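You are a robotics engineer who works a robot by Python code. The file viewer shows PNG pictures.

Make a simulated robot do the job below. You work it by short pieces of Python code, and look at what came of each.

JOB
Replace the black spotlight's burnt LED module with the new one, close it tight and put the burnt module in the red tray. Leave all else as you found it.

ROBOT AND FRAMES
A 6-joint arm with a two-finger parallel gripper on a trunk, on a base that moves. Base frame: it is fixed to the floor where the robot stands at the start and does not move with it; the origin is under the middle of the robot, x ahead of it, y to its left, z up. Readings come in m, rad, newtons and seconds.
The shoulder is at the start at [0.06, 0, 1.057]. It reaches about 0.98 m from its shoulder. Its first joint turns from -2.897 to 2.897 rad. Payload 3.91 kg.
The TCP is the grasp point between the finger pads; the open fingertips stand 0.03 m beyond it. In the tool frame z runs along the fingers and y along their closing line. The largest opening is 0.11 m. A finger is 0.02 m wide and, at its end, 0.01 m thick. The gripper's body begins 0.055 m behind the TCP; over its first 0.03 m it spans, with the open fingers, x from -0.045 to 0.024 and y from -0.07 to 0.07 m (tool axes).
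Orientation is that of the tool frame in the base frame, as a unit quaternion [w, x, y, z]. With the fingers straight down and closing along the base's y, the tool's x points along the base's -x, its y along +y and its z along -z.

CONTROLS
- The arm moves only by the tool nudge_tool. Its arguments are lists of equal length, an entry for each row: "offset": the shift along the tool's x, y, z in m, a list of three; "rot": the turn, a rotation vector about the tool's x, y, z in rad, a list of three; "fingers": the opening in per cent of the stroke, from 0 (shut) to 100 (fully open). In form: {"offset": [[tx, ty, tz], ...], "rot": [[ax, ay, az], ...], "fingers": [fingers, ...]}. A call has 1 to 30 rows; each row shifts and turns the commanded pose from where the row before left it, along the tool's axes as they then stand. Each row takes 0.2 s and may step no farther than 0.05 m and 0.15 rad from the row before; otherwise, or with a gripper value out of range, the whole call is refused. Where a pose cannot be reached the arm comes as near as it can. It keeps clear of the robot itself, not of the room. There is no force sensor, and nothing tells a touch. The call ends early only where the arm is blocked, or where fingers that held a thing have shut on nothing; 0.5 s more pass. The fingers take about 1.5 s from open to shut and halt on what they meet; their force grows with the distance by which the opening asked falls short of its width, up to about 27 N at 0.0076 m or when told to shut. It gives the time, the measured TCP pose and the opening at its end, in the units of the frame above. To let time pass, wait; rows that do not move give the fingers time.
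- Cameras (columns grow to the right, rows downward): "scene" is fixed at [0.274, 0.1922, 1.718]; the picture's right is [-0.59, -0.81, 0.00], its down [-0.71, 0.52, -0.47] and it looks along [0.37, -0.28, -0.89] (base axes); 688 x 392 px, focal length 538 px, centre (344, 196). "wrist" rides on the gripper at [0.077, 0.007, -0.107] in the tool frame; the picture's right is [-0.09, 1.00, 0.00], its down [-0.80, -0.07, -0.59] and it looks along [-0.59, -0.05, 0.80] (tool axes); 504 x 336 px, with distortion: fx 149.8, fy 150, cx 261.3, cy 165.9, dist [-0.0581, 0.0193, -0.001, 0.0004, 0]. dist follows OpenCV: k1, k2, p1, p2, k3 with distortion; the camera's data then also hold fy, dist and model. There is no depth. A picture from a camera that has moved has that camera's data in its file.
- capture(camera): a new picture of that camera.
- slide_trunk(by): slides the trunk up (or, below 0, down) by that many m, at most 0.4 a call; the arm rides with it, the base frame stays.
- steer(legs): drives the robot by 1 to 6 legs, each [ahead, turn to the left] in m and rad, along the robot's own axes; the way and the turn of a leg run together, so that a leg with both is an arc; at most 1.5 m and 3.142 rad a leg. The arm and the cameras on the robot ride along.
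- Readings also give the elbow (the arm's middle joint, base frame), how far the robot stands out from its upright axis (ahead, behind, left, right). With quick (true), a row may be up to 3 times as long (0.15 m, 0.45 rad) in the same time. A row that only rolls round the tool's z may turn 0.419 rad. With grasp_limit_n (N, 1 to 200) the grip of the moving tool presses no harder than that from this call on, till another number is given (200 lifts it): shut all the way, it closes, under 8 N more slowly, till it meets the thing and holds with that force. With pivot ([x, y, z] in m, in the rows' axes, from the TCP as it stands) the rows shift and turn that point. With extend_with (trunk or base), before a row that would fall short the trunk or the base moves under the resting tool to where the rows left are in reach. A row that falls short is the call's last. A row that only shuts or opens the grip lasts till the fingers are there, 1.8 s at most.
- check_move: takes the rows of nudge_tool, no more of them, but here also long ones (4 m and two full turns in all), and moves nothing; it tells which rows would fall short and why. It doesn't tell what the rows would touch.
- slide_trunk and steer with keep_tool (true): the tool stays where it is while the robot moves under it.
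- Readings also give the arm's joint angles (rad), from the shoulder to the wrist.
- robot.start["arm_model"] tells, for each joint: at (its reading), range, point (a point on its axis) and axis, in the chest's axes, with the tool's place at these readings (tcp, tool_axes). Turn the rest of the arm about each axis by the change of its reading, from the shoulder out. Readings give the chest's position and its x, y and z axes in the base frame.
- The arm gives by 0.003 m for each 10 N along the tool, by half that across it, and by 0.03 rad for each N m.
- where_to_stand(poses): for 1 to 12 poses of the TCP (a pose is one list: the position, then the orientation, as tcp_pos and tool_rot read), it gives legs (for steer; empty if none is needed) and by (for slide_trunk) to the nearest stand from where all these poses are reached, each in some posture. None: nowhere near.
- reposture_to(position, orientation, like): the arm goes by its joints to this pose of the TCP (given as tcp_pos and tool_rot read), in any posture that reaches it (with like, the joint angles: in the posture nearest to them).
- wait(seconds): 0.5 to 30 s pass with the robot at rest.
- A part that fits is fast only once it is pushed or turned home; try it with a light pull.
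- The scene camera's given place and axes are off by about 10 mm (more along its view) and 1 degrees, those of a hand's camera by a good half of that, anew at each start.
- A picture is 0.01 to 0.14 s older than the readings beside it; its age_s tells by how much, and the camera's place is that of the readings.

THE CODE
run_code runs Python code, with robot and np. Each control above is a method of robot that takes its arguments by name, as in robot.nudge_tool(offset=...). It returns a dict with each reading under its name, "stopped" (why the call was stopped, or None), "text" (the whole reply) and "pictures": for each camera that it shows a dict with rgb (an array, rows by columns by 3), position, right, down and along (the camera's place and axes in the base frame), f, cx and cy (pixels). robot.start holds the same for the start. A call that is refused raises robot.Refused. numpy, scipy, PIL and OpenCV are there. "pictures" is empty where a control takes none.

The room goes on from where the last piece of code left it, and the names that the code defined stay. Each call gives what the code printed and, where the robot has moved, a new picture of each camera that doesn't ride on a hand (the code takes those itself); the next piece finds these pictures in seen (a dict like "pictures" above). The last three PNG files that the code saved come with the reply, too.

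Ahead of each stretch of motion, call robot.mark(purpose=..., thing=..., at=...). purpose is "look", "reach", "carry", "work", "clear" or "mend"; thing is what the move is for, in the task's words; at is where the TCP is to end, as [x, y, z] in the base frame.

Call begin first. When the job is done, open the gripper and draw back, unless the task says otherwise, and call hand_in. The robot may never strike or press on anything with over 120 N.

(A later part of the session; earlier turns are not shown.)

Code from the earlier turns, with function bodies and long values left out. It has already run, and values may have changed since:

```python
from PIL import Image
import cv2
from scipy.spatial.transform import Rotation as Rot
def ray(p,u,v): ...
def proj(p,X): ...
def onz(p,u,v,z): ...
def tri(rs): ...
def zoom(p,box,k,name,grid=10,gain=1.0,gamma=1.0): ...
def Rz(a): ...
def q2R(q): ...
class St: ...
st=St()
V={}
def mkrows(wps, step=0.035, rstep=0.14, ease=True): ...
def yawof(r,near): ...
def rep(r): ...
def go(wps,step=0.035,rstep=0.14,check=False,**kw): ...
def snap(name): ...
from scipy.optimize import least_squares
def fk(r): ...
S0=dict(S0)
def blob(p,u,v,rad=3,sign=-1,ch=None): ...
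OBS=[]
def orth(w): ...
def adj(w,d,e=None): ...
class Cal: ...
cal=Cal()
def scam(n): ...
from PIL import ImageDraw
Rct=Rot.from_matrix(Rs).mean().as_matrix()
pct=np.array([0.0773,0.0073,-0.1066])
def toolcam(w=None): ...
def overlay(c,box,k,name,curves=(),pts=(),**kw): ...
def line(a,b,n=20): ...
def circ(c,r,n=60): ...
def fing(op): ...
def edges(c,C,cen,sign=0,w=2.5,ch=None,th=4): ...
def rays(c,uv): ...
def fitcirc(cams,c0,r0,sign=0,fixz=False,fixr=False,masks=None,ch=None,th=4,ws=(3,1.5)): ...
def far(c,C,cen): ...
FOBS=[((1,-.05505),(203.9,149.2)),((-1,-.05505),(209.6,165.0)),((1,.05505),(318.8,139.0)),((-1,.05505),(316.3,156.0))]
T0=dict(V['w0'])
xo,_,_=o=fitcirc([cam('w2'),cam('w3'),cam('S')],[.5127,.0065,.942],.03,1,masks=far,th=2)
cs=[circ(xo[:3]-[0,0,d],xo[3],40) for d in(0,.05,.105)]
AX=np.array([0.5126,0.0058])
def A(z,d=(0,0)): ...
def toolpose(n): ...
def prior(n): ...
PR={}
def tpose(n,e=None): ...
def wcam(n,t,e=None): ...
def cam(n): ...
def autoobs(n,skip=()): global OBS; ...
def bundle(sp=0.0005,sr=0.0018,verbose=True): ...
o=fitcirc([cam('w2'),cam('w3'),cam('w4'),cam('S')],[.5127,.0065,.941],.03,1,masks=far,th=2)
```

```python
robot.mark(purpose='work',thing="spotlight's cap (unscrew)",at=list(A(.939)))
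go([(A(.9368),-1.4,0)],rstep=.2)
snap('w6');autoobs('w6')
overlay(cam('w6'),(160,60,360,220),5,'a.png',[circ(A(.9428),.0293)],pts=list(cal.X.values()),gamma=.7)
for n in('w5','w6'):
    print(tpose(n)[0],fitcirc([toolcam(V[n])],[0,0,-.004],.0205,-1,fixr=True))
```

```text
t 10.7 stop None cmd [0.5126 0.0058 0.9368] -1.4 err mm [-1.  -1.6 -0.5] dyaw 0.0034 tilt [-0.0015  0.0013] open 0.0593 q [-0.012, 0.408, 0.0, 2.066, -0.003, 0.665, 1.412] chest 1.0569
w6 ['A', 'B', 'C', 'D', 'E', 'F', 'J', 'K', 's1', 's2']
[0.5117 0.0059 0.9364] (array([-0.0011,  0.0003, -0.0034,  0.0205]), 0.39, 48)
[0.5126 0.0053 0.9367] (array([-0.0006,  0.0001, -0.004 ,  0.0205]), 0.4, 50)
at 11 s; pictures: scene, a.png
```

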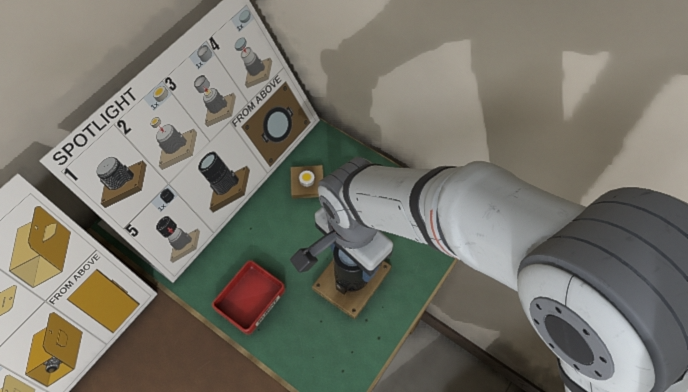

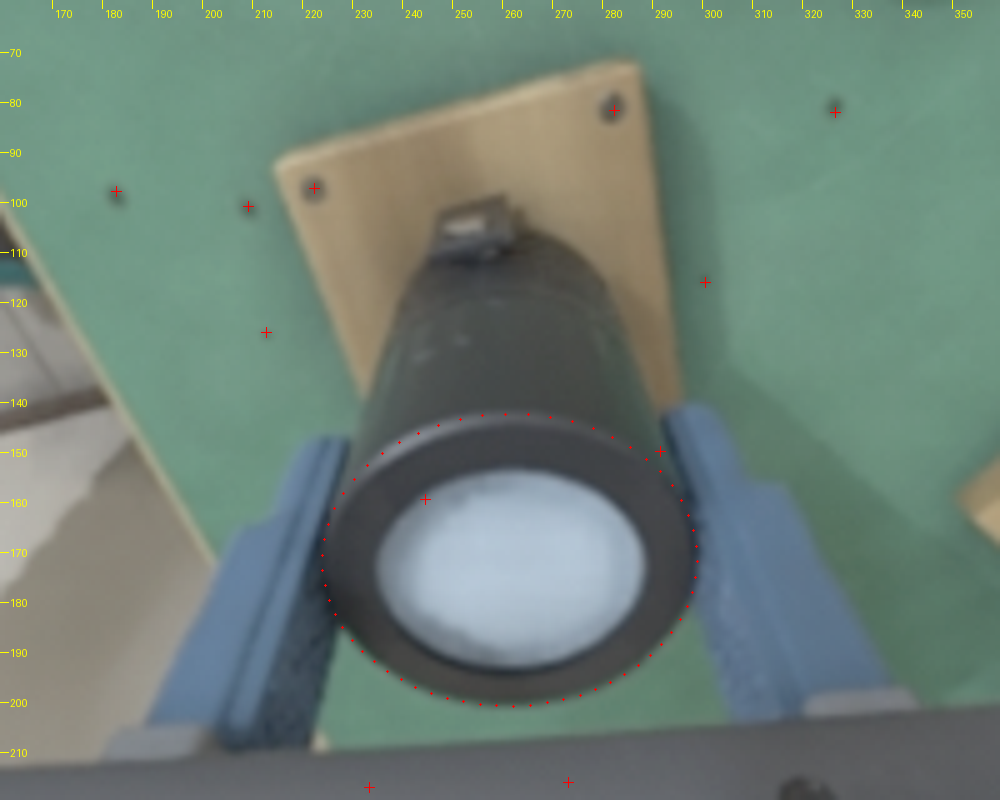

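```python
def locate(n,sp=(.0007,.0007,.003),auto=True,keep=True):
    if auto: autoobs(n)
    ob=[(cal.X[k],c) for k,m,c in OBS if m==n]
    if len(ob)<1: return
    X=np.array([a for a,b in ob]);uv=np.array([b for a,b in ob]);t=adj(T0,cal.dw)
    s=least_squares(lambda e:np.concatenate([(proj(wcam(n,t,e),X)-uv).ravel()/.15,e[:3]/np.array(sp),e[3:]/.0018]),np.zeros(6),loss='soft_l1',f_scale=2,x_scale=.001)
    if keep: cal.E[n]=s.x
    sd=np.sqrt(np.diag(np.linalg.inv(s.jac.T@s.jac)));p,R=tpose(n,s.x)
    print(n,'tool',p,'-cmd',((p-V[n]['cmd'][0])*1000).round(1),'+-',(sd[:3]*1000).round(1),'zaxis',R[:,2],'res',np.abs(s.fun[:-6]*.15).max().round(2))
    return p
for n in('w4','w5','w6'): locate(n)
go([(A(.9385),0.75,0)],rstep=.3)
snap('w7');locate('w7')
go([(A(.9402),2.9,0)],rstep=.3)
snap('w8');locate('w8')
overlay(cam('w7'),(160,60,360,220),5,'a.png',[circ(A(.9428),.0293)],pts=list(cal.X.values()),gamma=.7)
overlay(cam('w8'),(160,60,360,220),5,'b.png',[circ(A(.9428),.0293)],pts=list(cal.X.values()),gamma=.7)
for n in('w7','w8'):
    print(tpose(n)[0],fitcirc([toolcam(V[n])],[0,0,-.004],.0205,-1,fixr=True))
```

```text
w4 ['C', 'F', 'H', 'I', 'J', 's4']
w4 tool [0.5117 0.0056 0.9357] -cmd [-0.9 -0.2 -0.3] +- [0.2 0.2 0.2] zaxis [-0.0046  0.0017 -1.    ] res 0.22
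w5 ['C', 'E', 'F', 'I', 'J', 's4']
w5 tool [0.5118 0.0059 0.9363] -cmd [-0.8  0.1  0.3] +- [0.2 0.2 0.2] zaxis [-0.002 -0.002 -1.   ] res 0.11
w6 ['A', 'B', 'C', 'D', 'E', 'F', 'J', 'K', 's1', 's2']
w6 tool [0.5125 0.0052 0.9368] -cmd [-0.1 -0.6 -0. ] +- [0.2 0.2 0.2] zaxis [ 0.0013  0.     -1.    ] res 0.44
t 12.7 stop None cmd [0.5126 0.0058 0.9385] 0.75 err mm [ 1.   1.4 -1.6] dyaw 0.0017 tilt [-0.0011 -0.0026] open 0.0593 q [-0.014, 0.408, 0.0, 2.063, 0.005, 0.67, -0.745] chest 1.0569
w7 ['A', 'B', 'C', 'D', 'E', 'K', 's1', 's3']
w7 tool [0.513  0.0064 0.9374] -cmd [ 0.4  0.6 -1.1] +- [0.2 0.2 0.4] zaxis [ 0.0003  0.0032 -1.    ] res 0.64
t 14.8 stop None cmd [0.5126 0.0058 0.9402] 2.9 err mm [-2.4  0.2 -2.6] dyaw 0.005 tilt [0.0002 0.002 ] open 0.0593 q [-0.014, 0.403, 0.0, 2.068, -0.002, 0.672, -2.89] chest 1.0568
w8 ['F', 'J', 's3', 's4']
w8 tool [0.5121 0.006  0.9378] -cmd [-0.5  0.2 -2.4] +- [0.2 0.2 0.5] zaxis [-0.0023 -0.0026 -1.    ] res 1.19
[0.513  0.0064 0.9374] (array([-0.0014, -0.0002, -0.0029,  0.0205]), 0.31, 46)
[0.5121 0.006  0.9378] (array([-0.0018,  0.0004, -0.0023,  0.0205]), 0.28, 44)
at 15 s; pictures: scene, a.png, b.png
```

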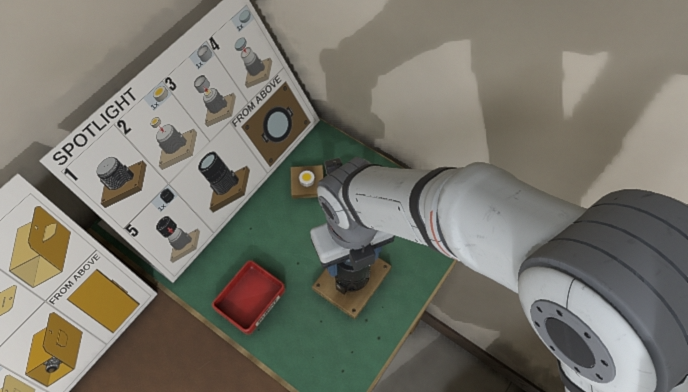

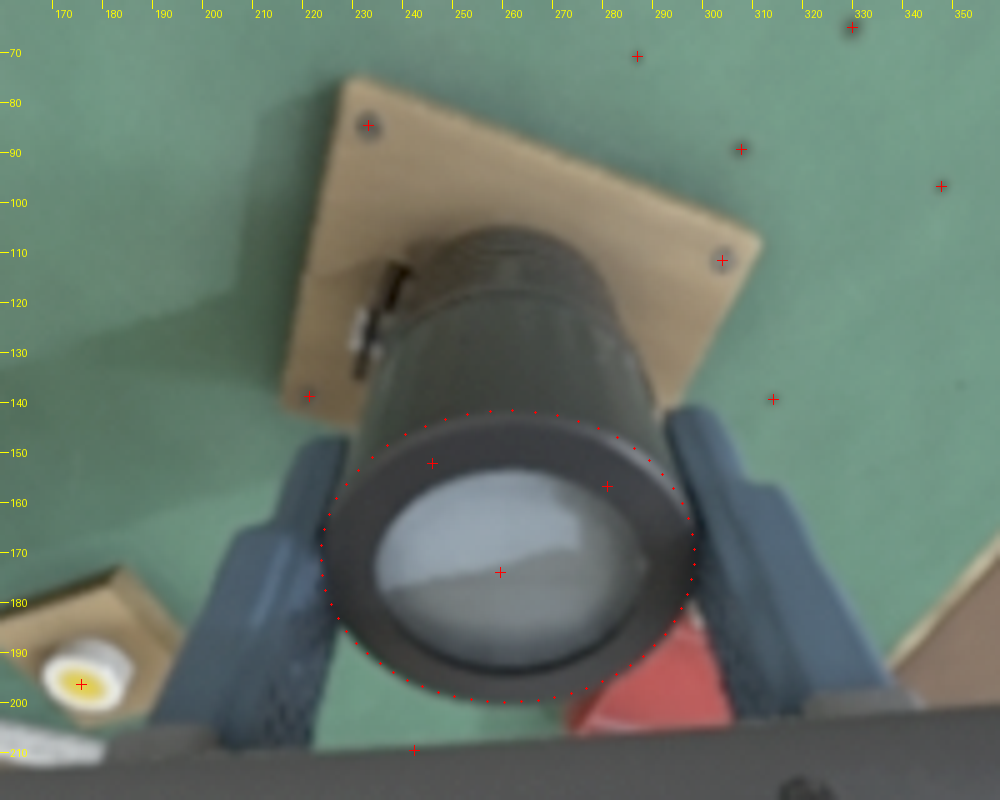

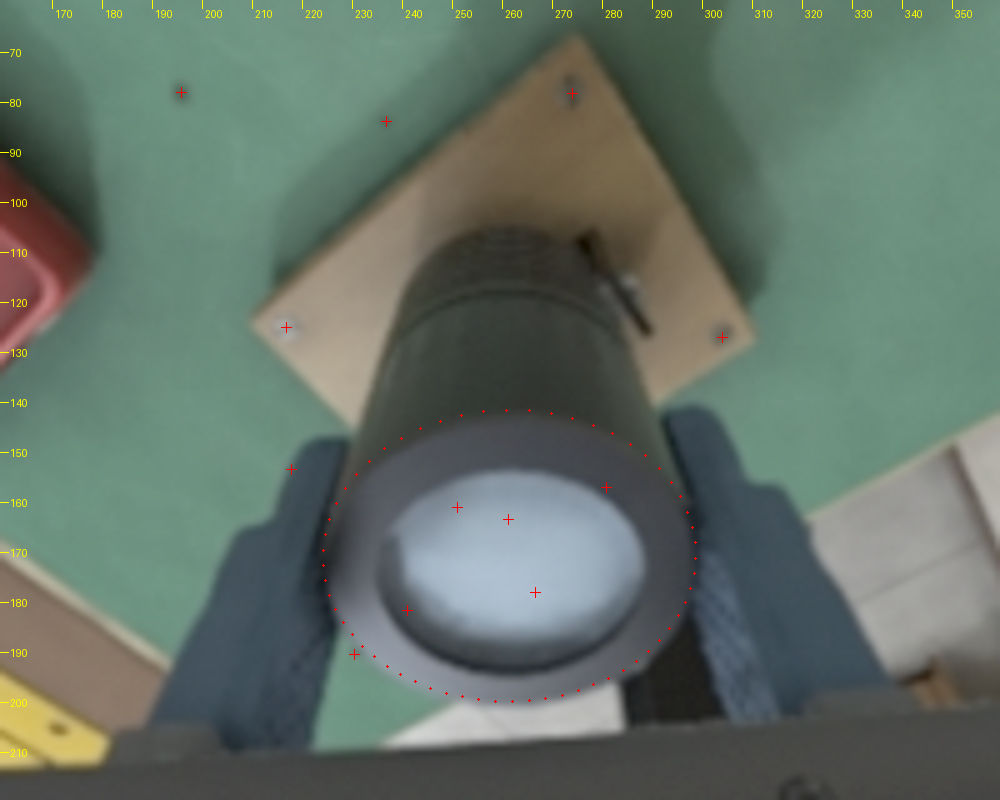

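```python
go([(A(.9375),2.9,66)])
go([(None,-2.9,66)],rstep=.41)
go([(None,None,0)])
snap('w9');locate('w9')
go([(A(.9395),-2.3,0),(A(.9405),0.0,0)],rstep=.3)
snap('w10');p_=locate('w10')
overlay(cam('w9'),(160,60,360,220),5,'a.png',[circ(A(.9428),.0293)],pts=list(cal.X.values()),gamma=.7)
overlay(cam('w10'),(160,60,360,220),5,'b.png',[circ(A(.9428),.0293)],pts=list(cal.X.values()),gamma=.7)
```

```text
t 15.5 stop None cmd [0.5126 0.0058 0.9375] 2.9 err mm [-0.1  1.4  1.2] dyaw 0.0031 tilt [0.0002 0.002 ] open 0.0721 q [-0.014, 0.407, 0.0, 2.065, -0.002, 0.67, -2.887] chest 1.0569
t 18.9 stop None cmd [0.5126 0.0058 0.9375] -2.9 err mm [-1.4 -0.5 -1.5] dyaw 0.0009 tilt [ 0.0042 -0.0015] open 0.0721 q [-0.01, 0.41, 0.0, 2.063, 0.003, 0.672, 2.906] chest 1.0569
t 20.2 stop None cmd [0.5126 0.0058 0.9375] -2.9 err mm [-0.2  0.9 -1.1] dyaw 0.0009 tilt [ 0.0022 -0.0017] open 0.0592 q [-0.012, 0.408, 0.0, 2.065, 0.003, 0.67, 2.909] chest 1.0569
w9 ['C', 'E', 'F', 'I', 'J', 's4']
w9 tool [0.5127 0.0061 0.9371] -cmd [ 0.1  0.3 -0.4] +- [0.2 0.2 0.2] zaxis [-0.0012  0.0017 -1.    ] res 0.2
t 22.6 stop None cmd [0.5126 0.0058 0.9405] 0.0 err mm [-0.5  1.9 -3.1] dyaw 0.002 tilt [-0.002 -0.   ] open 0.0592 q [-0.014, 0.405, 0.0, 2.066, -0.003, 0.668, 0.016] chest 1.0569
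w10 ['A', 'B', 'C', 'D', 'K', 's1', 's3']
w10 tool [0.5117 0.0058 0.9376] -cmd [-0.9  0.  -2.9] +- [0.2 0.2 0.3] zaxis [ 0.002  -0.0011 -1.    ] res 0.26
at 23 s; pictures: scene, a.png, b.png
```

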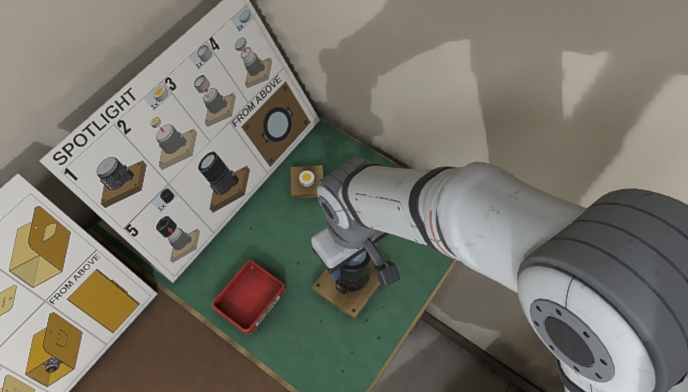

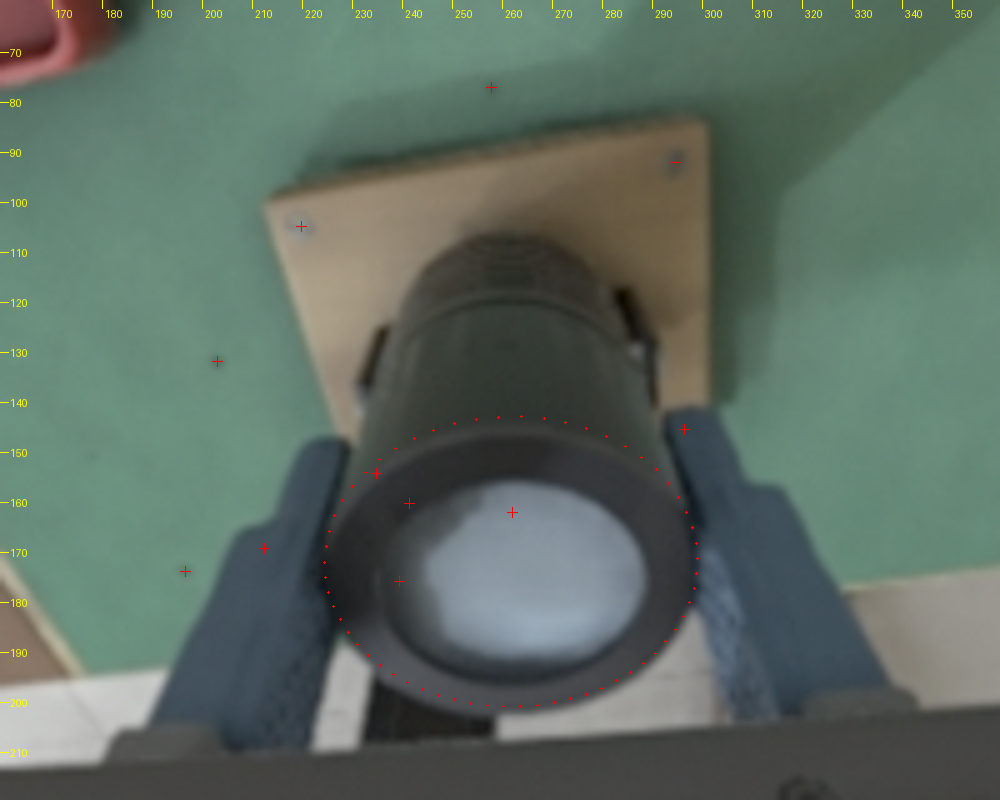

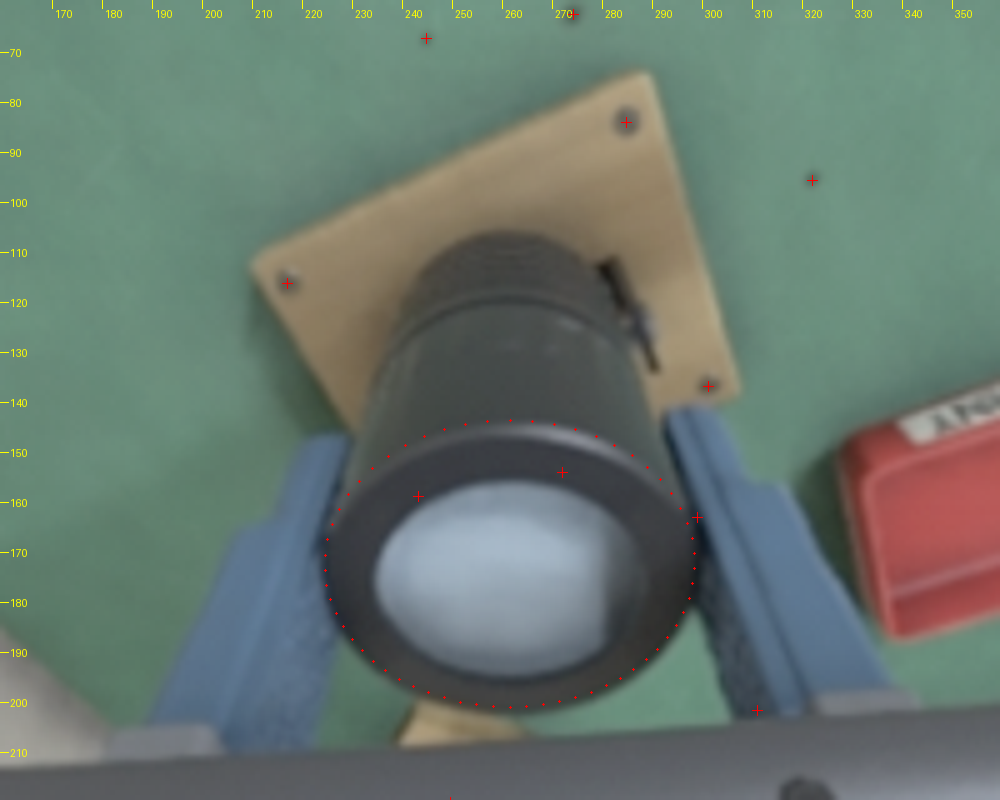

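```python
go([(A(.9412),2.9,0)],rstep=.3)
snap('w11');p_=locate('w11')
overlay(cam('w11'),(160,60,360,220),5,'b.png',[circ(A(.9428),.0293)],pts=list(cal.X.values()),gamma=.7)
```

```text
t 25.0 stop None cmd [0.5126 0.0058 0.9412] 2.9 err mm [-0.7  0.7 -2.9] dyaw 0.005 tilt [-0.0005 -0.004 ] open 0.0592 q [-0.012, 0.403, 0.0, 2.065, 0.005, 0.672, -2.899] chest 1.0569
w11 ['F', 'J', 's3']
w11 tool [0.513  0.0055 0.9389] -cmd [ 0.4 -0.3 -2.3] +- [0.2 0.3 0.4] zaxis [ 0.0005  0.0018 -1.    ] res 0.19
at 25 s; pictures: scene, b.png
```

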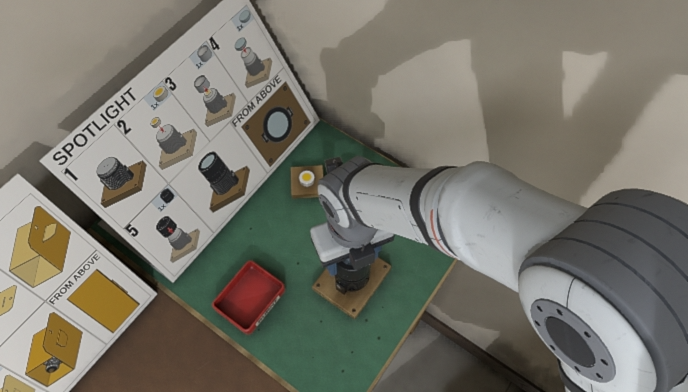

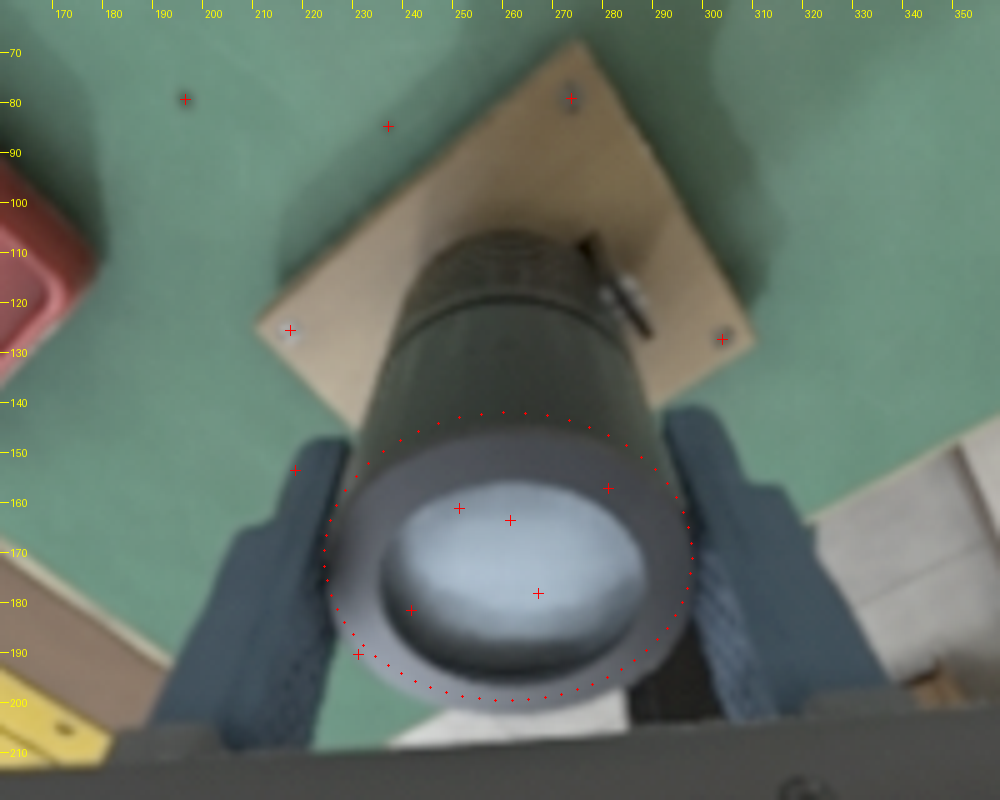

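```python
go([(A(.9385),2.9,66)])
go([(None,-2.9,66)],rstep=.41)
go([(None,None,0)])
snap('w12');locate('w12')
go([(A(.9405),-2.3,0),(A(.9413),-1.1,0)],rstep=.3)
snap('w13');p_=locate('w13');last='w13'
if p_[2]-st.p[2]<-.0013:
    go([(A(.942),1.5,0)],rstep=.3)
    snap('w14');p_=locate('w14');last='w14'
    if p_[2]-st.p[2]<-.0013:
        go([(A(.9423),2.9,0)],rstep=.3)
        snap('w15');p_=locate('w15');last='w15'
overlay(cam(last),(160,60,360,220),5,'b.png',[circ(A(.9428),.0293)],pts=list(cal.X.values()),gamma=.7)
```

```text
t 25.8 stop None cmd [0.5126 0.0058 0.9385] 2.9 err mm [-0.9 -0.2 -0.4] dyaw 0.005 tilt [-0.0005 -0.004 ] open 0.0723 q [-0.01, 0.405, 0.0, 2.066, 0.005, 0.67, -2.899] chest 1.0569
t 29.2 stop None cmd [0.5126 0.0058 0.9385] -2.9 err mm [-0.2  0.3  0.6] dyaw 0.0009 tilt [ 0.0005 -0.004 ] open 0.0723 q [-0.012, 0.405, 0.0, 2.066, 0.005, 0.672, 2.908] chest 1.0569
t 30.8 stop None cmd [0.5126 0.0058 0.9385] -2.9 err mm [0.1 0.1 0.3] dyaw 0.0029 tilt [ 0.0002 -0.002 ] open 0.0597 q [-0.012, 0.405, 0.0, 2.065, 0.003, 0.672, 2.908] chest 1.0569
w12 ['C', 'E', 'F', 'I', 'J', 's4']
w12 tool [0.513  0.0062 0.9381] -cmd [ 0.4  0.4 -0.4] +- [0.2 0.2 0.2] zaxis [-0.0011  0.0016 -1.    ] res 0.18
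t 32.6 stop None cmd [0.5126 0.0058 0.9413] -1.1 err mm [ 0.1  0.1 -2. ] dyaw 0.0044 tilt [0. 0.] open 0.0597 q [-0.014, 0.403, 0.0, 2.065, -0.002, 0.674, 1.11] chest 1.057
w13 ['A', 'B', 'C', 'D', 'F', 'G', 'J', 'K', 's1', 's2']
w13 tool [0.512  0.0064 0.9387] -cmd [-0.6  0.6 -2.6] +- [0.2 0.2 0.2] zaxis [-0.0013 -0.0008 -1.    ] res 0.29
t 34.9 stop None cmd [0.5126 0.0058 0.942 ] 1.5 err mm [ 0.  -0.3 -2.5] dyaw 0.0058 tilt [-0.0028  0.0001] open 0.0597 q [-0.014, 0.401, 0.0, 2.066, 0.0, 0.67, -1.492] chest 1.057
w14 ['A', 'B', 'D', 'E', 'G', 'K', 's3', 's4']
w14 tool [0.5126 0.0051 0.94  ] -cmd [-0.  -0.7 -2. ] +- [0.2 0.2 0.2] zaxis [ 0.0016  0.0001 -1.    ] res 0.37
t 36.2 stop None cmd [0.5126 0.0058 0.9423] 2.9 err mm [ 0.  -0.3 -2.4] dyaw 0.009 tilt [-0.0002 -0.002 ] open 0.0597 q [-0.012, 0.4, 0.0, 2.066, 0.003, 0.674, -2.899] chest 1.057
w15 ['F', 'J']
w15 tool [0.5134 0.0048 0.9403] -cmd [ 0.8 -1.  -2. ] +- [0.3 0.4 1.1] zaxis [ 0.0009  0.0011 -1.    ] res 0.25
at 36 s; pictures: scene, b.png
```

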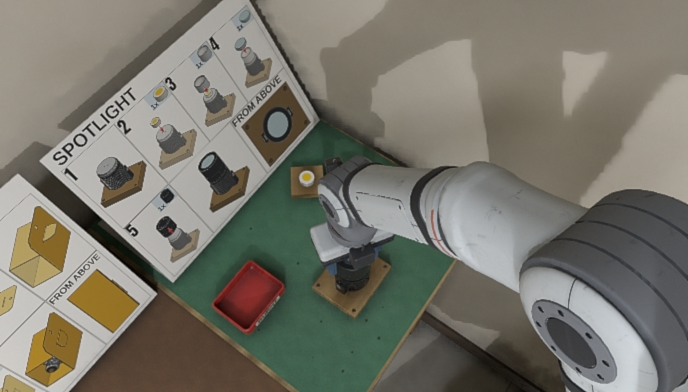

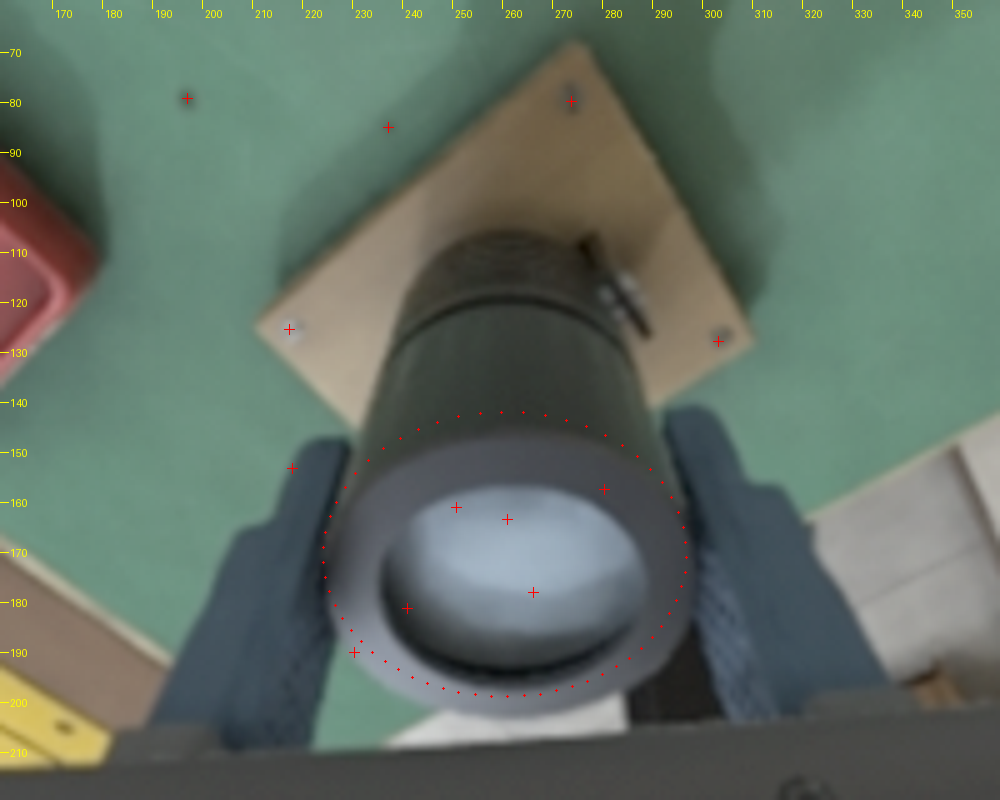

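```python
go([(A(.9398),2.9,66)])
go([(None,-2.9,66)],rstep=.41)
go([(None,None,0)])
snap('w16');locate('w16')
go([(A(.9420),-2.3,0),(A(.943),-1.0,0)],rstep=.3)
snap('w17');p_=locate('w17');last='w17'
if p_[2]-st.p[2]<-.0013:
    go([(A(.9437),1.0,0)],rstep=.3)
    snap('w18');p_=locate('w18');last='w18'
    if p_[2]-st.p[2]<-.0013:
        go([(A(.9442),2.9,0)],rstep=.3)
        snap('w19');p_=locate('w19');last='w19'
overlay(cam('w16'),(160,60,360,220),5,'a.png',[circ(A(.9428),.0293)],pts=list(cal.X.values()),gamma=.7)
overlay(cam(last),(160,60,360,220),5,'b.png',[circ(A(.9428),.0293)],pts=list(cal.X.values()),gamma=.7)
```

```text
t 37.3 stop None cmd [0.5126 0.0058 0.9398] 2.9 err mm [-1.  -0.4  2. ] dyaw 0.009 tilt [-0.0002 -0.002 ] open 0.0732 q [-0.012, 0.4, 0.0, 2.065, 0.003, 0.677, -2.899] chest 1.0571
t 40.8 stop None cmd [0.5126 0.0058 0.9398] -2.9 err mm [-1.8 -0.1  0.3] dyaw 0.0029 tilt [0. 0.] open 0.0732 q [-0.014, 0.4, 0.0, 2.063, 0.0, 0.679, 2.913] chest 1.0571
t 42.6 stop None cmd [0.5126 0.0058 0.9398] -2.9 err mm [-1.7 -0.3  0.5] dyaw 0.0031 tilt [0. 0.] open 0.059 q [-0.014, 0.401, 0.0, 2.061, 0.0, 0.681, 2.911] chest 1.0571
w16 ['C', 'E', 'F', 'I', 'J', 's4']
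w16 tool [0.5128 0.0061 0.9412] -cmd [0.2 0.3 1.4] +- [0.2 0.2 0.2] zaxis [-0.0018 -0.0009 -1.    ] res 0.75
t 44.5 stop None cmd [0.5126 0.0058 0.943 ] -1.0 err mm [-0.1  1.9  0.2] dyaw 0.0056 tilt [-0.0018  0.001 ] open 0.059 q [-0.014, 0.394, 0.0, 2.065, -0.002, 0.679, 1.011] chest 1.0571
w17 ['A', 'B', 'C', 'D', 'F', 'G', 'K', 's1', 's2']
w17 tool [0.5123 0.0063 0.9433] -cmd [-0.3  0.5  0.3] +- [0.2 0.2 0.2] zaxis [ 0.0035 -0.001  -1.    ] res 0.18
at 44 s; pictures: scene, a.png, b.png
```

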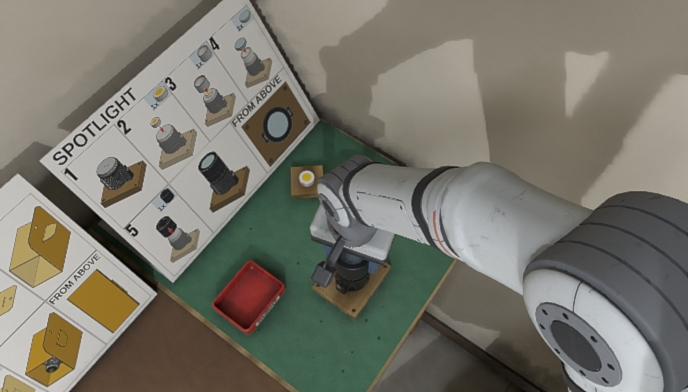

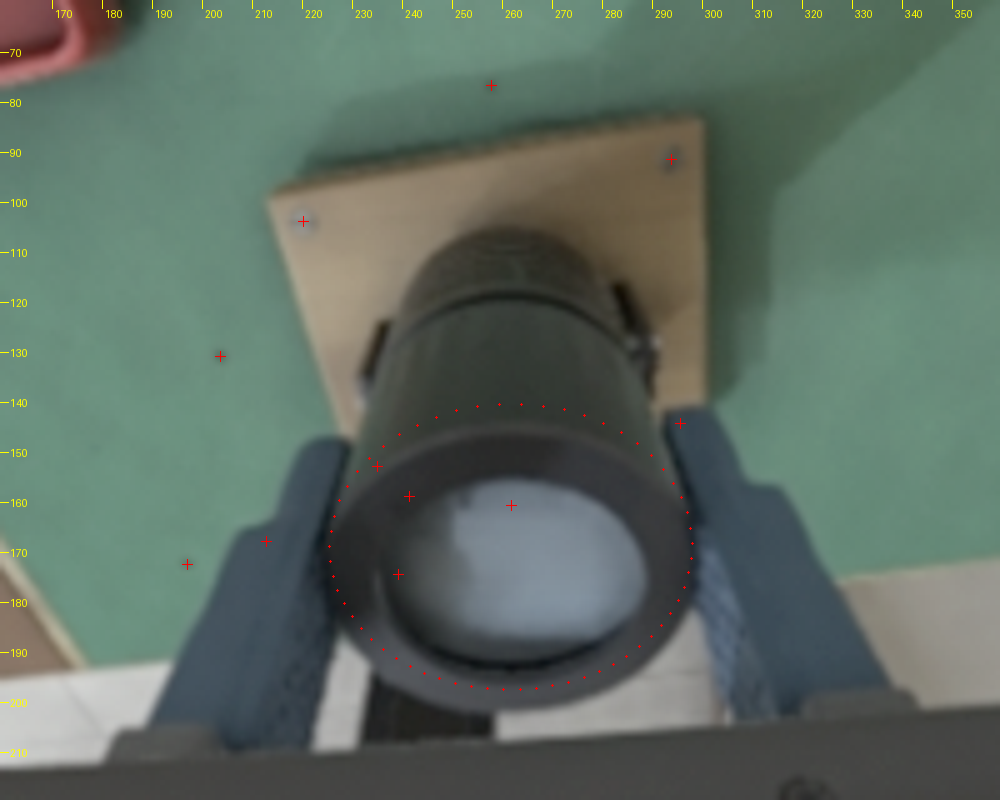

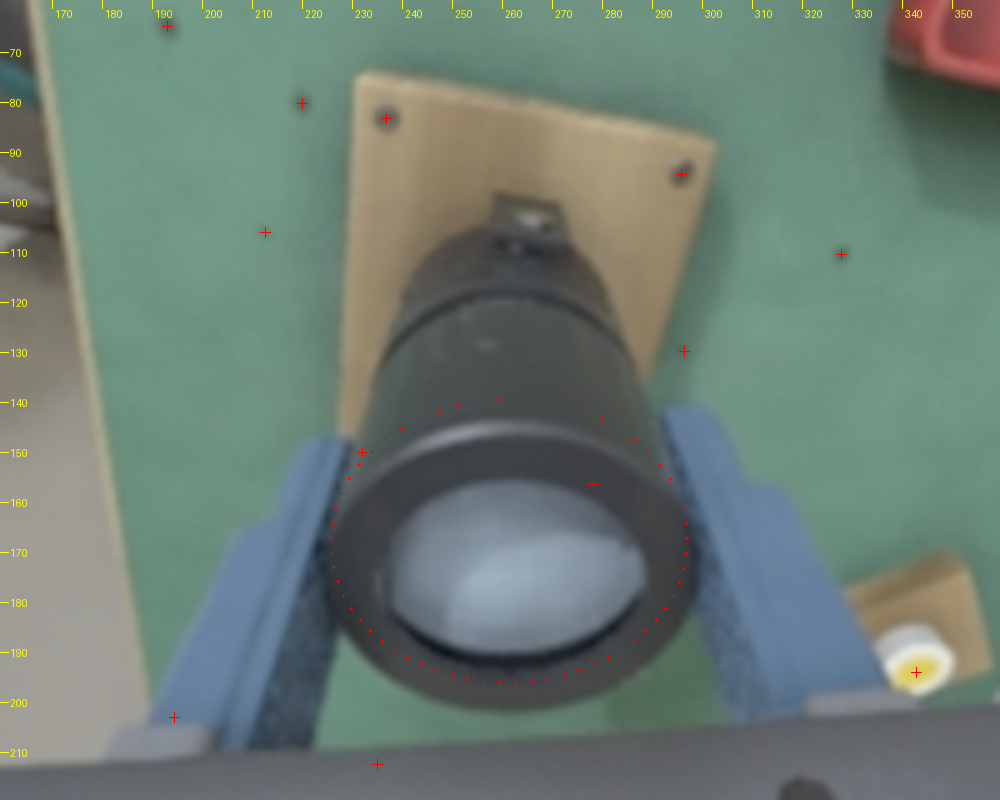

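```python
robot.mark(purpose='carry',thing="spotlight's cap",at=[0.51,-0.14,0.868])
go([(A(.950),-0.9,0)],step=.004)
snap('w18');p_=locate('w18');last='w18'
if abs(p_[2]-st.p[2])<.0022:
    go([(A(.975),-0.9,0)],step=.01)
    snap('w19');p_=locate('w19');last='w19'
overlay(cam('w18'),(160,60,360,220),5,'a.png',[circ(A(.9428),.0293)],pts=list(cal.X.values()),gamma=.7)
overlay(cam(last),(160,60,360,220),5,'b.png',[circ(A(.9428),.0293)],pts=list(cal.X.values()),gamma=.7)
```

```text
t 45.1 stop None cmd [0.5126 0.0058 0.95  ] -0.9 err mm [-0.4  0.4 -0.3] dyaw 0.0022 tilt [-0.0036  0.0017] open 0.059 q [-0.014, 0.382, 0.0, 2.059, -0.002, 0.696, 0.915] chest 1.0571
w18 ['A', 'B', 'C', 'D', 'F', 'G', 'H', 'K', 's1', 's2']
w18 tool [0.5119 0.0067 0.9496] -cmd [-0.7  0.9 -0.4] +- [0.2 0.2 0.2] zaxis [ 0.0032 -0.0025 -1.    ] res 0.27
t 46.1 stop None cmd [0.5126 0.0058 0.975 ] -0.9 err mm [-1.9  0.6 -0.3] dyaw 0.0022 tilt [-0.0036  0.0017] open 0.059 q [-0.014, 0.337, 0.0, 2.042, -0.002, 0.757, 0.916] chest 1.0571
w19 ['A', 'B', 'C', 'D', 'F', 'G', 'J', 'K', 's1', 's2']
w19 tool [0.5117 0.0062 0.9752] -cmd [-0.9  0.4  0.2] +- [0.2 0.3 0.2] zaxis [ 0.0048 -0.0009 -1.    ] res 0.17
at 46 s; pictures: scene, a.png, b.png
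```

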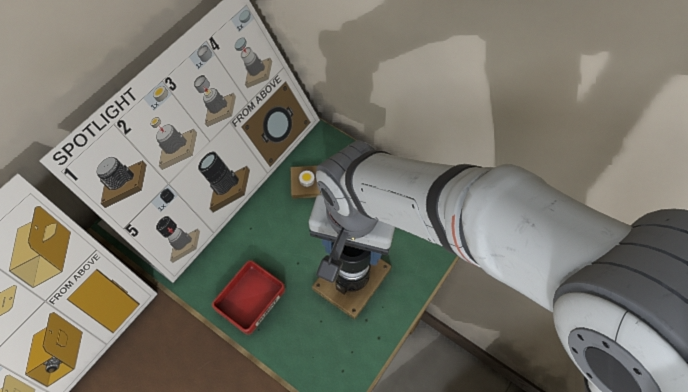

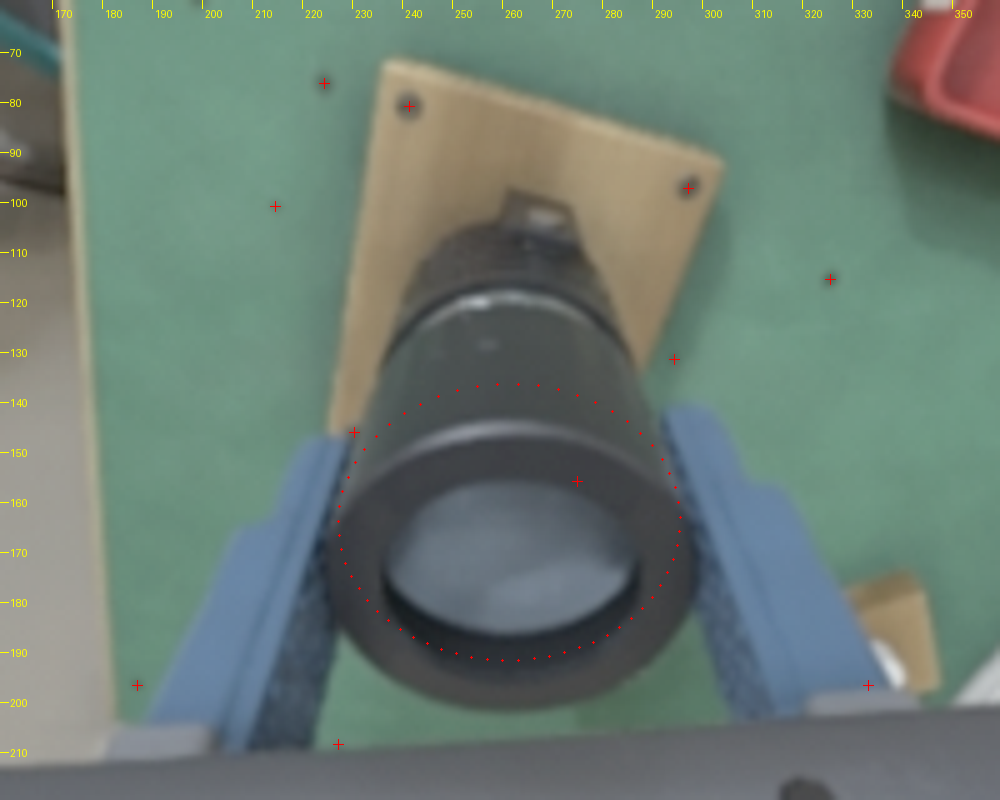

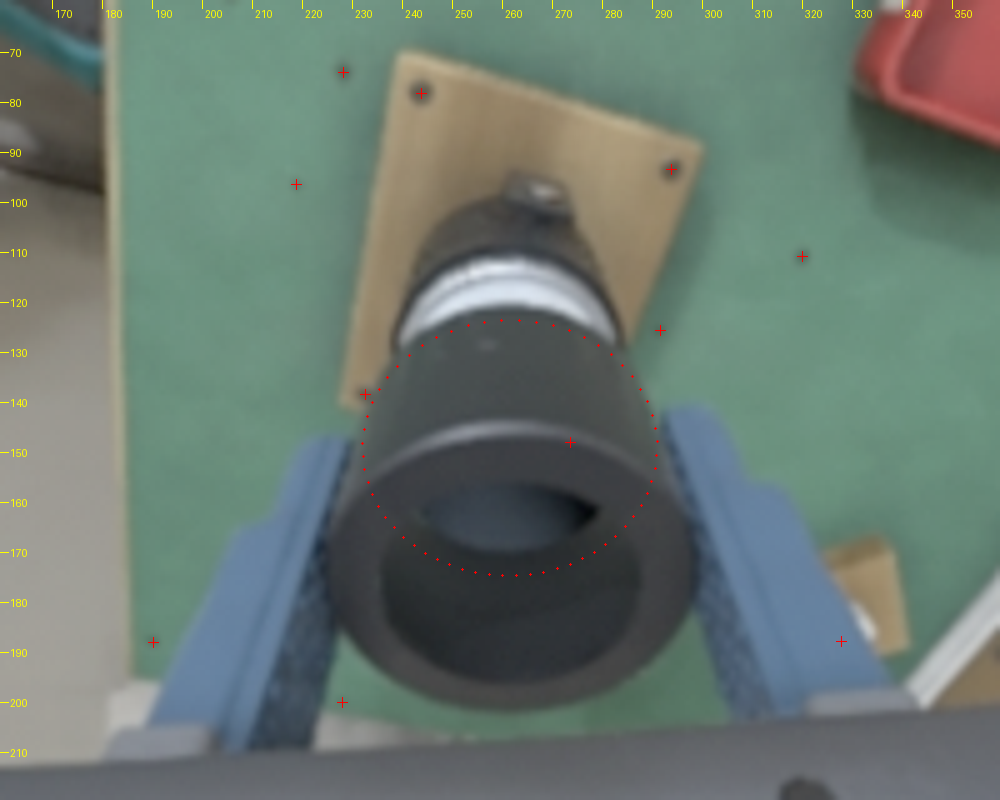

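```python
def ortho(c,x0,x1,y0,y1,z,res,name=None,grid=.05,gamma=.8):
    xs=np.arange(x1,x0,-res);ys=np.arange(y1,y0,-res)
    Y,X=np.meshgrid(ys,xs);uv=proj(c,np.stack([X.ravel(),Y.ravel(),np.full(X.size,z)],1)).astype(np.float32)
    a=cv2.remap(c['rgb'],uv[:,0].reshape(X.shape),uv[:,1].reshape(X.shape),cv2.INTER_CUBIC)
    im=Image.fromarray(((a/255.)**gamma*255).astype(np.uint8));d=ImageDraw.Draw(im,'RGBA')
    if grid:
        for x in np.arange(np.ceil(x0/grid),x1/grid)*grid: d.line([0,(x1-x)/res,im.size[0],(x1-x)/res],fill=(255,255,0,70));d.text((2,(x1-x)/res),'x%.3f'%x,fill=(255,255,0))
        for y in np.arange(np.ceil(y0/grid),y1/grid)*grid: d.line([(y1-y)/res,0,(y1-y)/res,im.size[1]],fill=(255,255,0,70));d.text(((y1-y)/res,2),'y%.3f'%y,fill=(255,255,0))
    if name: im.save(name)
    return im
ortho(cam('S'),.3,.85,-.32,.3,.82,.0006,'a.png')
OBS=[o for o in OBS if not(o[0] in('s4','s2','s3') and o[1] not in('S','w1','w2','w3','w4','w6','w7','w10'))and o[1] not in('w5','w9','w11','w12','w15','w16','w13','w17')]
for n in('w7','w8','w10','w14'): V[n]['cmd']=(np.array([*V[n]['cmd'][0][:2],tpose(n)[0][2]]),V[n]['cmd'][1]);PR.pop(n);cal.E.pop(n)
bundle()
tc=toolcam(V['w19'])
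print(fitcirc([tc],[0,0,-.007],.0295,1,masks=far,th=2,fixr=True))
overlay(tc,(210,100,310,210),9,'b.png',[circ([0,0,-.007],.0293),circ([0,0,.045],.0293),circ([0,0,.05],.0293)],gamma=.7)
```

```text
cost 68.72044869716194 dw [-0.0006 -0.0048  0.0085  0.0071  0.0023  0.0089] +- [0.0003 0.0003 0.0004 0.0017 0.0015 0.0017]
ds [ 0.0035 -0.      0.0032 -0.0064 -0.0077  0.0034] z [0.8202 0.8385 0.0095] [0.0007 0.0007 0.0002]
w0 6 rms 0.1 max 0.18 [ 0.0001  0.0003  0.0002  0.0014 -0.001   0.001 ] [0.2 0.2 0.3]
w1 12 rms 0.14 max 0.34 [ 0.0001  0.0001 -0.0008 -0.0009  0.0007  0.0032] [-0.2  0.3 -1.1]
w10 7 rms 0.15 max 0.38 [-0.0004 -0.0002  0.      0.0002  0.0001 -0.0056] [-0.4  0.2 -0.1]
w14 6 rms 0.06 max 0.13 [-0.0002 -0.0003  0.0003 -0.0003  0.0005 -0.0015] [ 0.2 -0.1 -0.2]
w18 9 rms 0.09 max 0.28 [-0.0003  0.0007 -0.0006 -0.      0.0006 -0.0057] [-0.3  0.7 -0.4]
w19 9 rms 0.07 max 0.17 [-0.0001  0.0001  0.0001  0.0006 -0.0002  0.0035] [-0.6  0.2  0.2]
w2 12 rms 0.07 max 0.17 [ 0.     -0.0002  0.0002 -0.0008 -0.0001  0.0073] [-0.1 -0.2  0.4]
w3 9 rms 0.17 max 0.3 [ 0.0006  0.0002  0.0004  0.0005 -0.0003  0.0036] [0.5 0.1 0.4]
w4 6 rms 0.07 max 0.14 [-0.     -0.0002 -0.0005  0.0008  0.0003  0.0037] [-0.9 -0.2 -0.2]
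w6 10 rms 0.1 max 0.29 [ 0.0002 -0.0002  0.0001  0.0006 -0.     -0.0072] [ 0.1 -0.7 -0. ]
w7 8 rms 0.17 max 0.57 [ 0.0003  0.0002  0.0002  0.0004  0.0001 -0.0038] [ 0.8  0.9 -0. ]
w8 2 rms 0.1 max 0.14 [-0.     -0.0002  0.0001 -0.0002 -0.0001 -0.0005] [-0.7  0.2  0. ]
S 15 rms 0.09 max 0.26 None 
fing 4 rms 0.1 max 0.19 None 
screw centre [0.5127 0.0059 0.8385] led [ 0.715  -0.0397  0.8446]
(array([-0.0007,  0.0002, -0.0066,  0.0295]), 0.21, 27)
at 46 s; pictures: a.png, b.png
```

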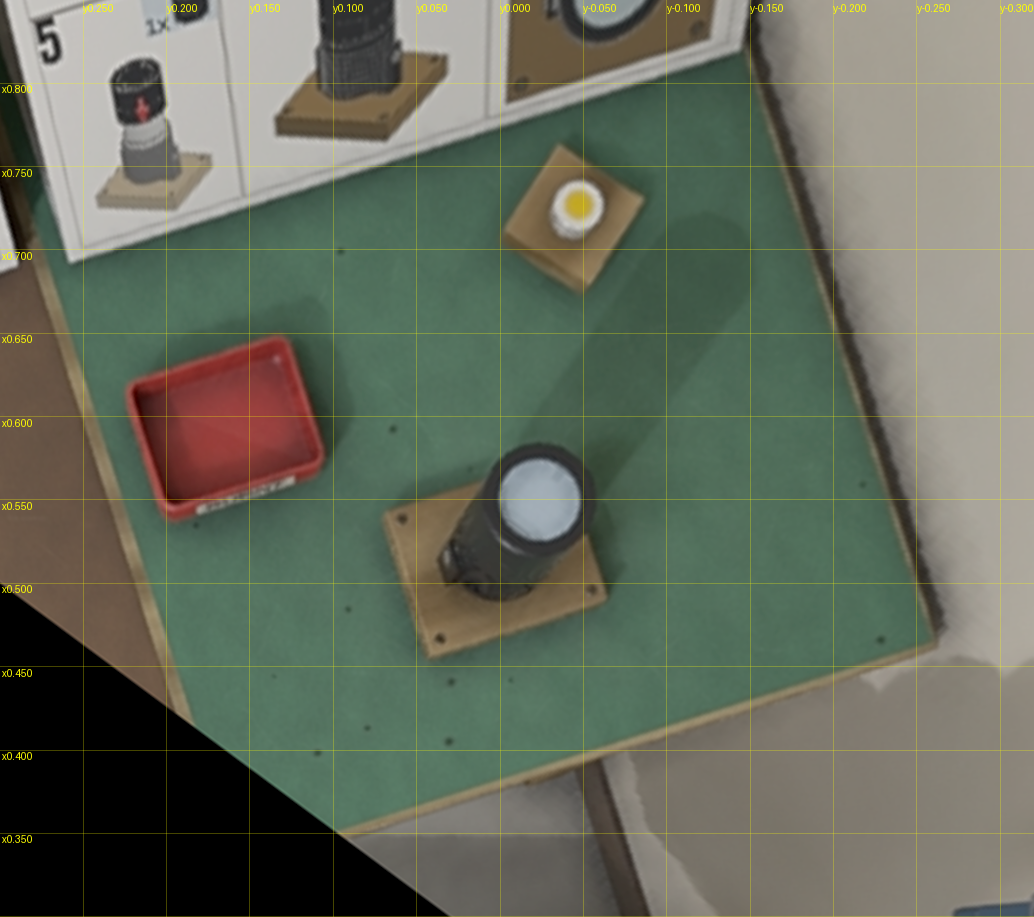

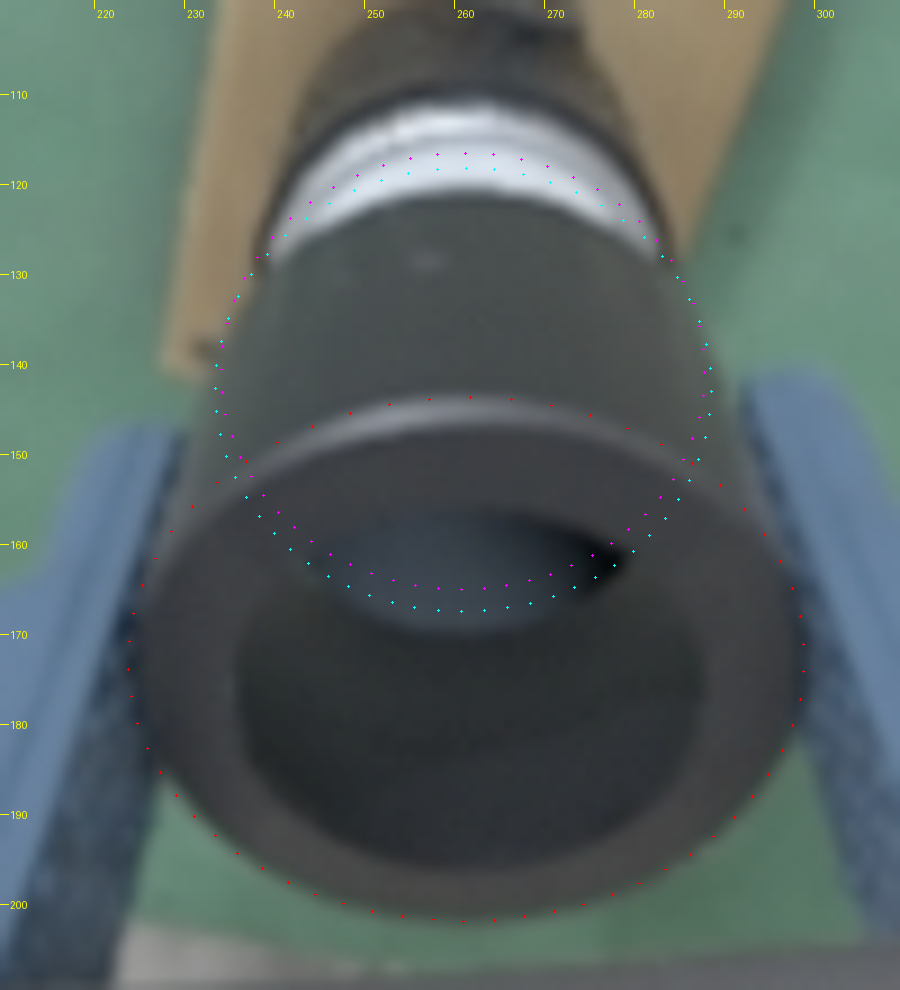

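```python
SR=np.array([.0018,.0018,.005])
bundle(sr=SR,verbose=False)
def locate(n,sp=(.0007,.0007,.003),auto=True,keep=True,skip=()):
    if auto: autoobs(n,skip)
    ob=[(cal.X[k],c) for k,m,c in OBS if m==n]
    if len(ob)<1: return tpose(n)[0]
    X=np.array([a for a,b in ob]);uv=np.array([b for a,b in ob]);t=adj(T0,cal.dw)
    s=least_squares(lambda e:np.concatenate([(proj(wcam(n,t,e),X)-uv).ravel()/.15,e[:3]/np.array(sp),e[3:]/SR]),np.zeros(6),loss='soft_l1',f_scale=1.5,x_scale=.001)
    if keep: cal.E[n]=s.x
    sd=np.sqrt(np.diag(np.linalg.inv(s.jac.T@s.jac)));p,R=tpose(n,s.x)
    print(n,'tool',p,'-cmd',((p-V[n]['cmd'][0])*1000).round(1),'+-',(sd[:3]*1000).round(1),'zaxis',R[:,2],'res',np.abs(s.fun[:-6]*.15).max().round(2))
    return p
def arc(pts,yaw=None,f=None,rad=.015,step=.025,y0=0.15,y1=.9,f0=0.1,f1=.8,rstep=.14):
    # rounded polyline from the present pose; returns one waypoint per row
    P=[st.p]+[np.array(p,float) for p in pts];D=[P[0]]
    rads=np.broadcast_to(rad,len(P))if np.ndim(rad)==0 else [0,*rad,0]
    for i in range(1,len(P)-1):
        a,b=P[i-1]-P[i],P[i+1]-P[i];la,lb=np.linalg.norm(a),np.linalg.norm(b);r=min(rads[i],la*(1 if i==1 else .5),lb*(1 if i==len(P)-2 else .5))
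        for t in np.linspace(0,1,12): D.append(P[i]+(1-t)**2*a/la*r+t*t*b/lb*r)
    D.append(P[-1]);D=np.array(D);s=np.r_[0,np.cumsum(np.linalg.norm(np.diff(D,axis=0),axis=1))];L=s[-1]
    yaw=st.yaw if yaw is None else yaw;f=st.f if f is None else f
    for n in range(2,120):
        t=np.linspace(0,1,n+1);u=.45*t+.55*(3*t*t-2*t**3)
        Y=st.yaw+(yaw-st.yaw)*np.clip((t-y0)/(y1-y0),0,1)
        if np.diff(u).max()*L<=step and np.abs(np.diff(Y)).max()<=rstep: break
    F=st.f+(f-st.f)*np.clip((t-f0)/(f1-f0),0,1)
    return [(np.array([np.interp(u[i]*L,s,D[:,k]) for k in range(3)]),Y[i],F[i],.049) for i in range(1,n+1)]
def P3(xy,z): return np.array([xy[0],xy[1],z])
PCAP=np.array([.44,.14])
robot.mark(purpose='carry',thing="spotlight's cap",at=list(P3(PCAP,.861)))
go(arc([A(1.008),P3(PCAP,1.0),P3(PCAP,.868)],rad=[.015,.05],step=.03)+[(P3(PCAP,.860),None,None,.003)])
snap('w20');locate('w20')
overlay(cam('w20'),(160,60,360,220),5,'a.png',[circ(P3(PCAP,.8202),.0293)],pts=list(cal.X.values()),gamma=.7)
zoom(V['w20']['scene'],(280,220,420,392),6,'b.png')
```

```text
cost 43.00413690258101 dw [-0.0005 -0.0048  0.0085  0.007   0.0016  0.0097] +- [0.0003 0.0003 0.0004 0.0017 0.0017 0.0019]
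ds [ 0.0029  0.001   0.003  -0.0053 -0.0071  0.0036] z [0.8201 0.8384 0.0095] [0.0007 0.0007 0.0002]
screw centre [0.5127 0.0059 0.8384] led [ 0.7151 -0.0397  0.8447]
t 49.6 stop None cmd [0.44 0.14 0.86] -0.9 err mm [-1.9 -0.6  0.6] dyaw 0.0022 tilt [-0.0036  0.0017] open 0.059 q [-0.354, 0.496, 0.0, 2.244, -0.007, 0.401, 1.26] chest 1.0572
w20 []
at 50 s; pictures: scene, a.png, b.png
```

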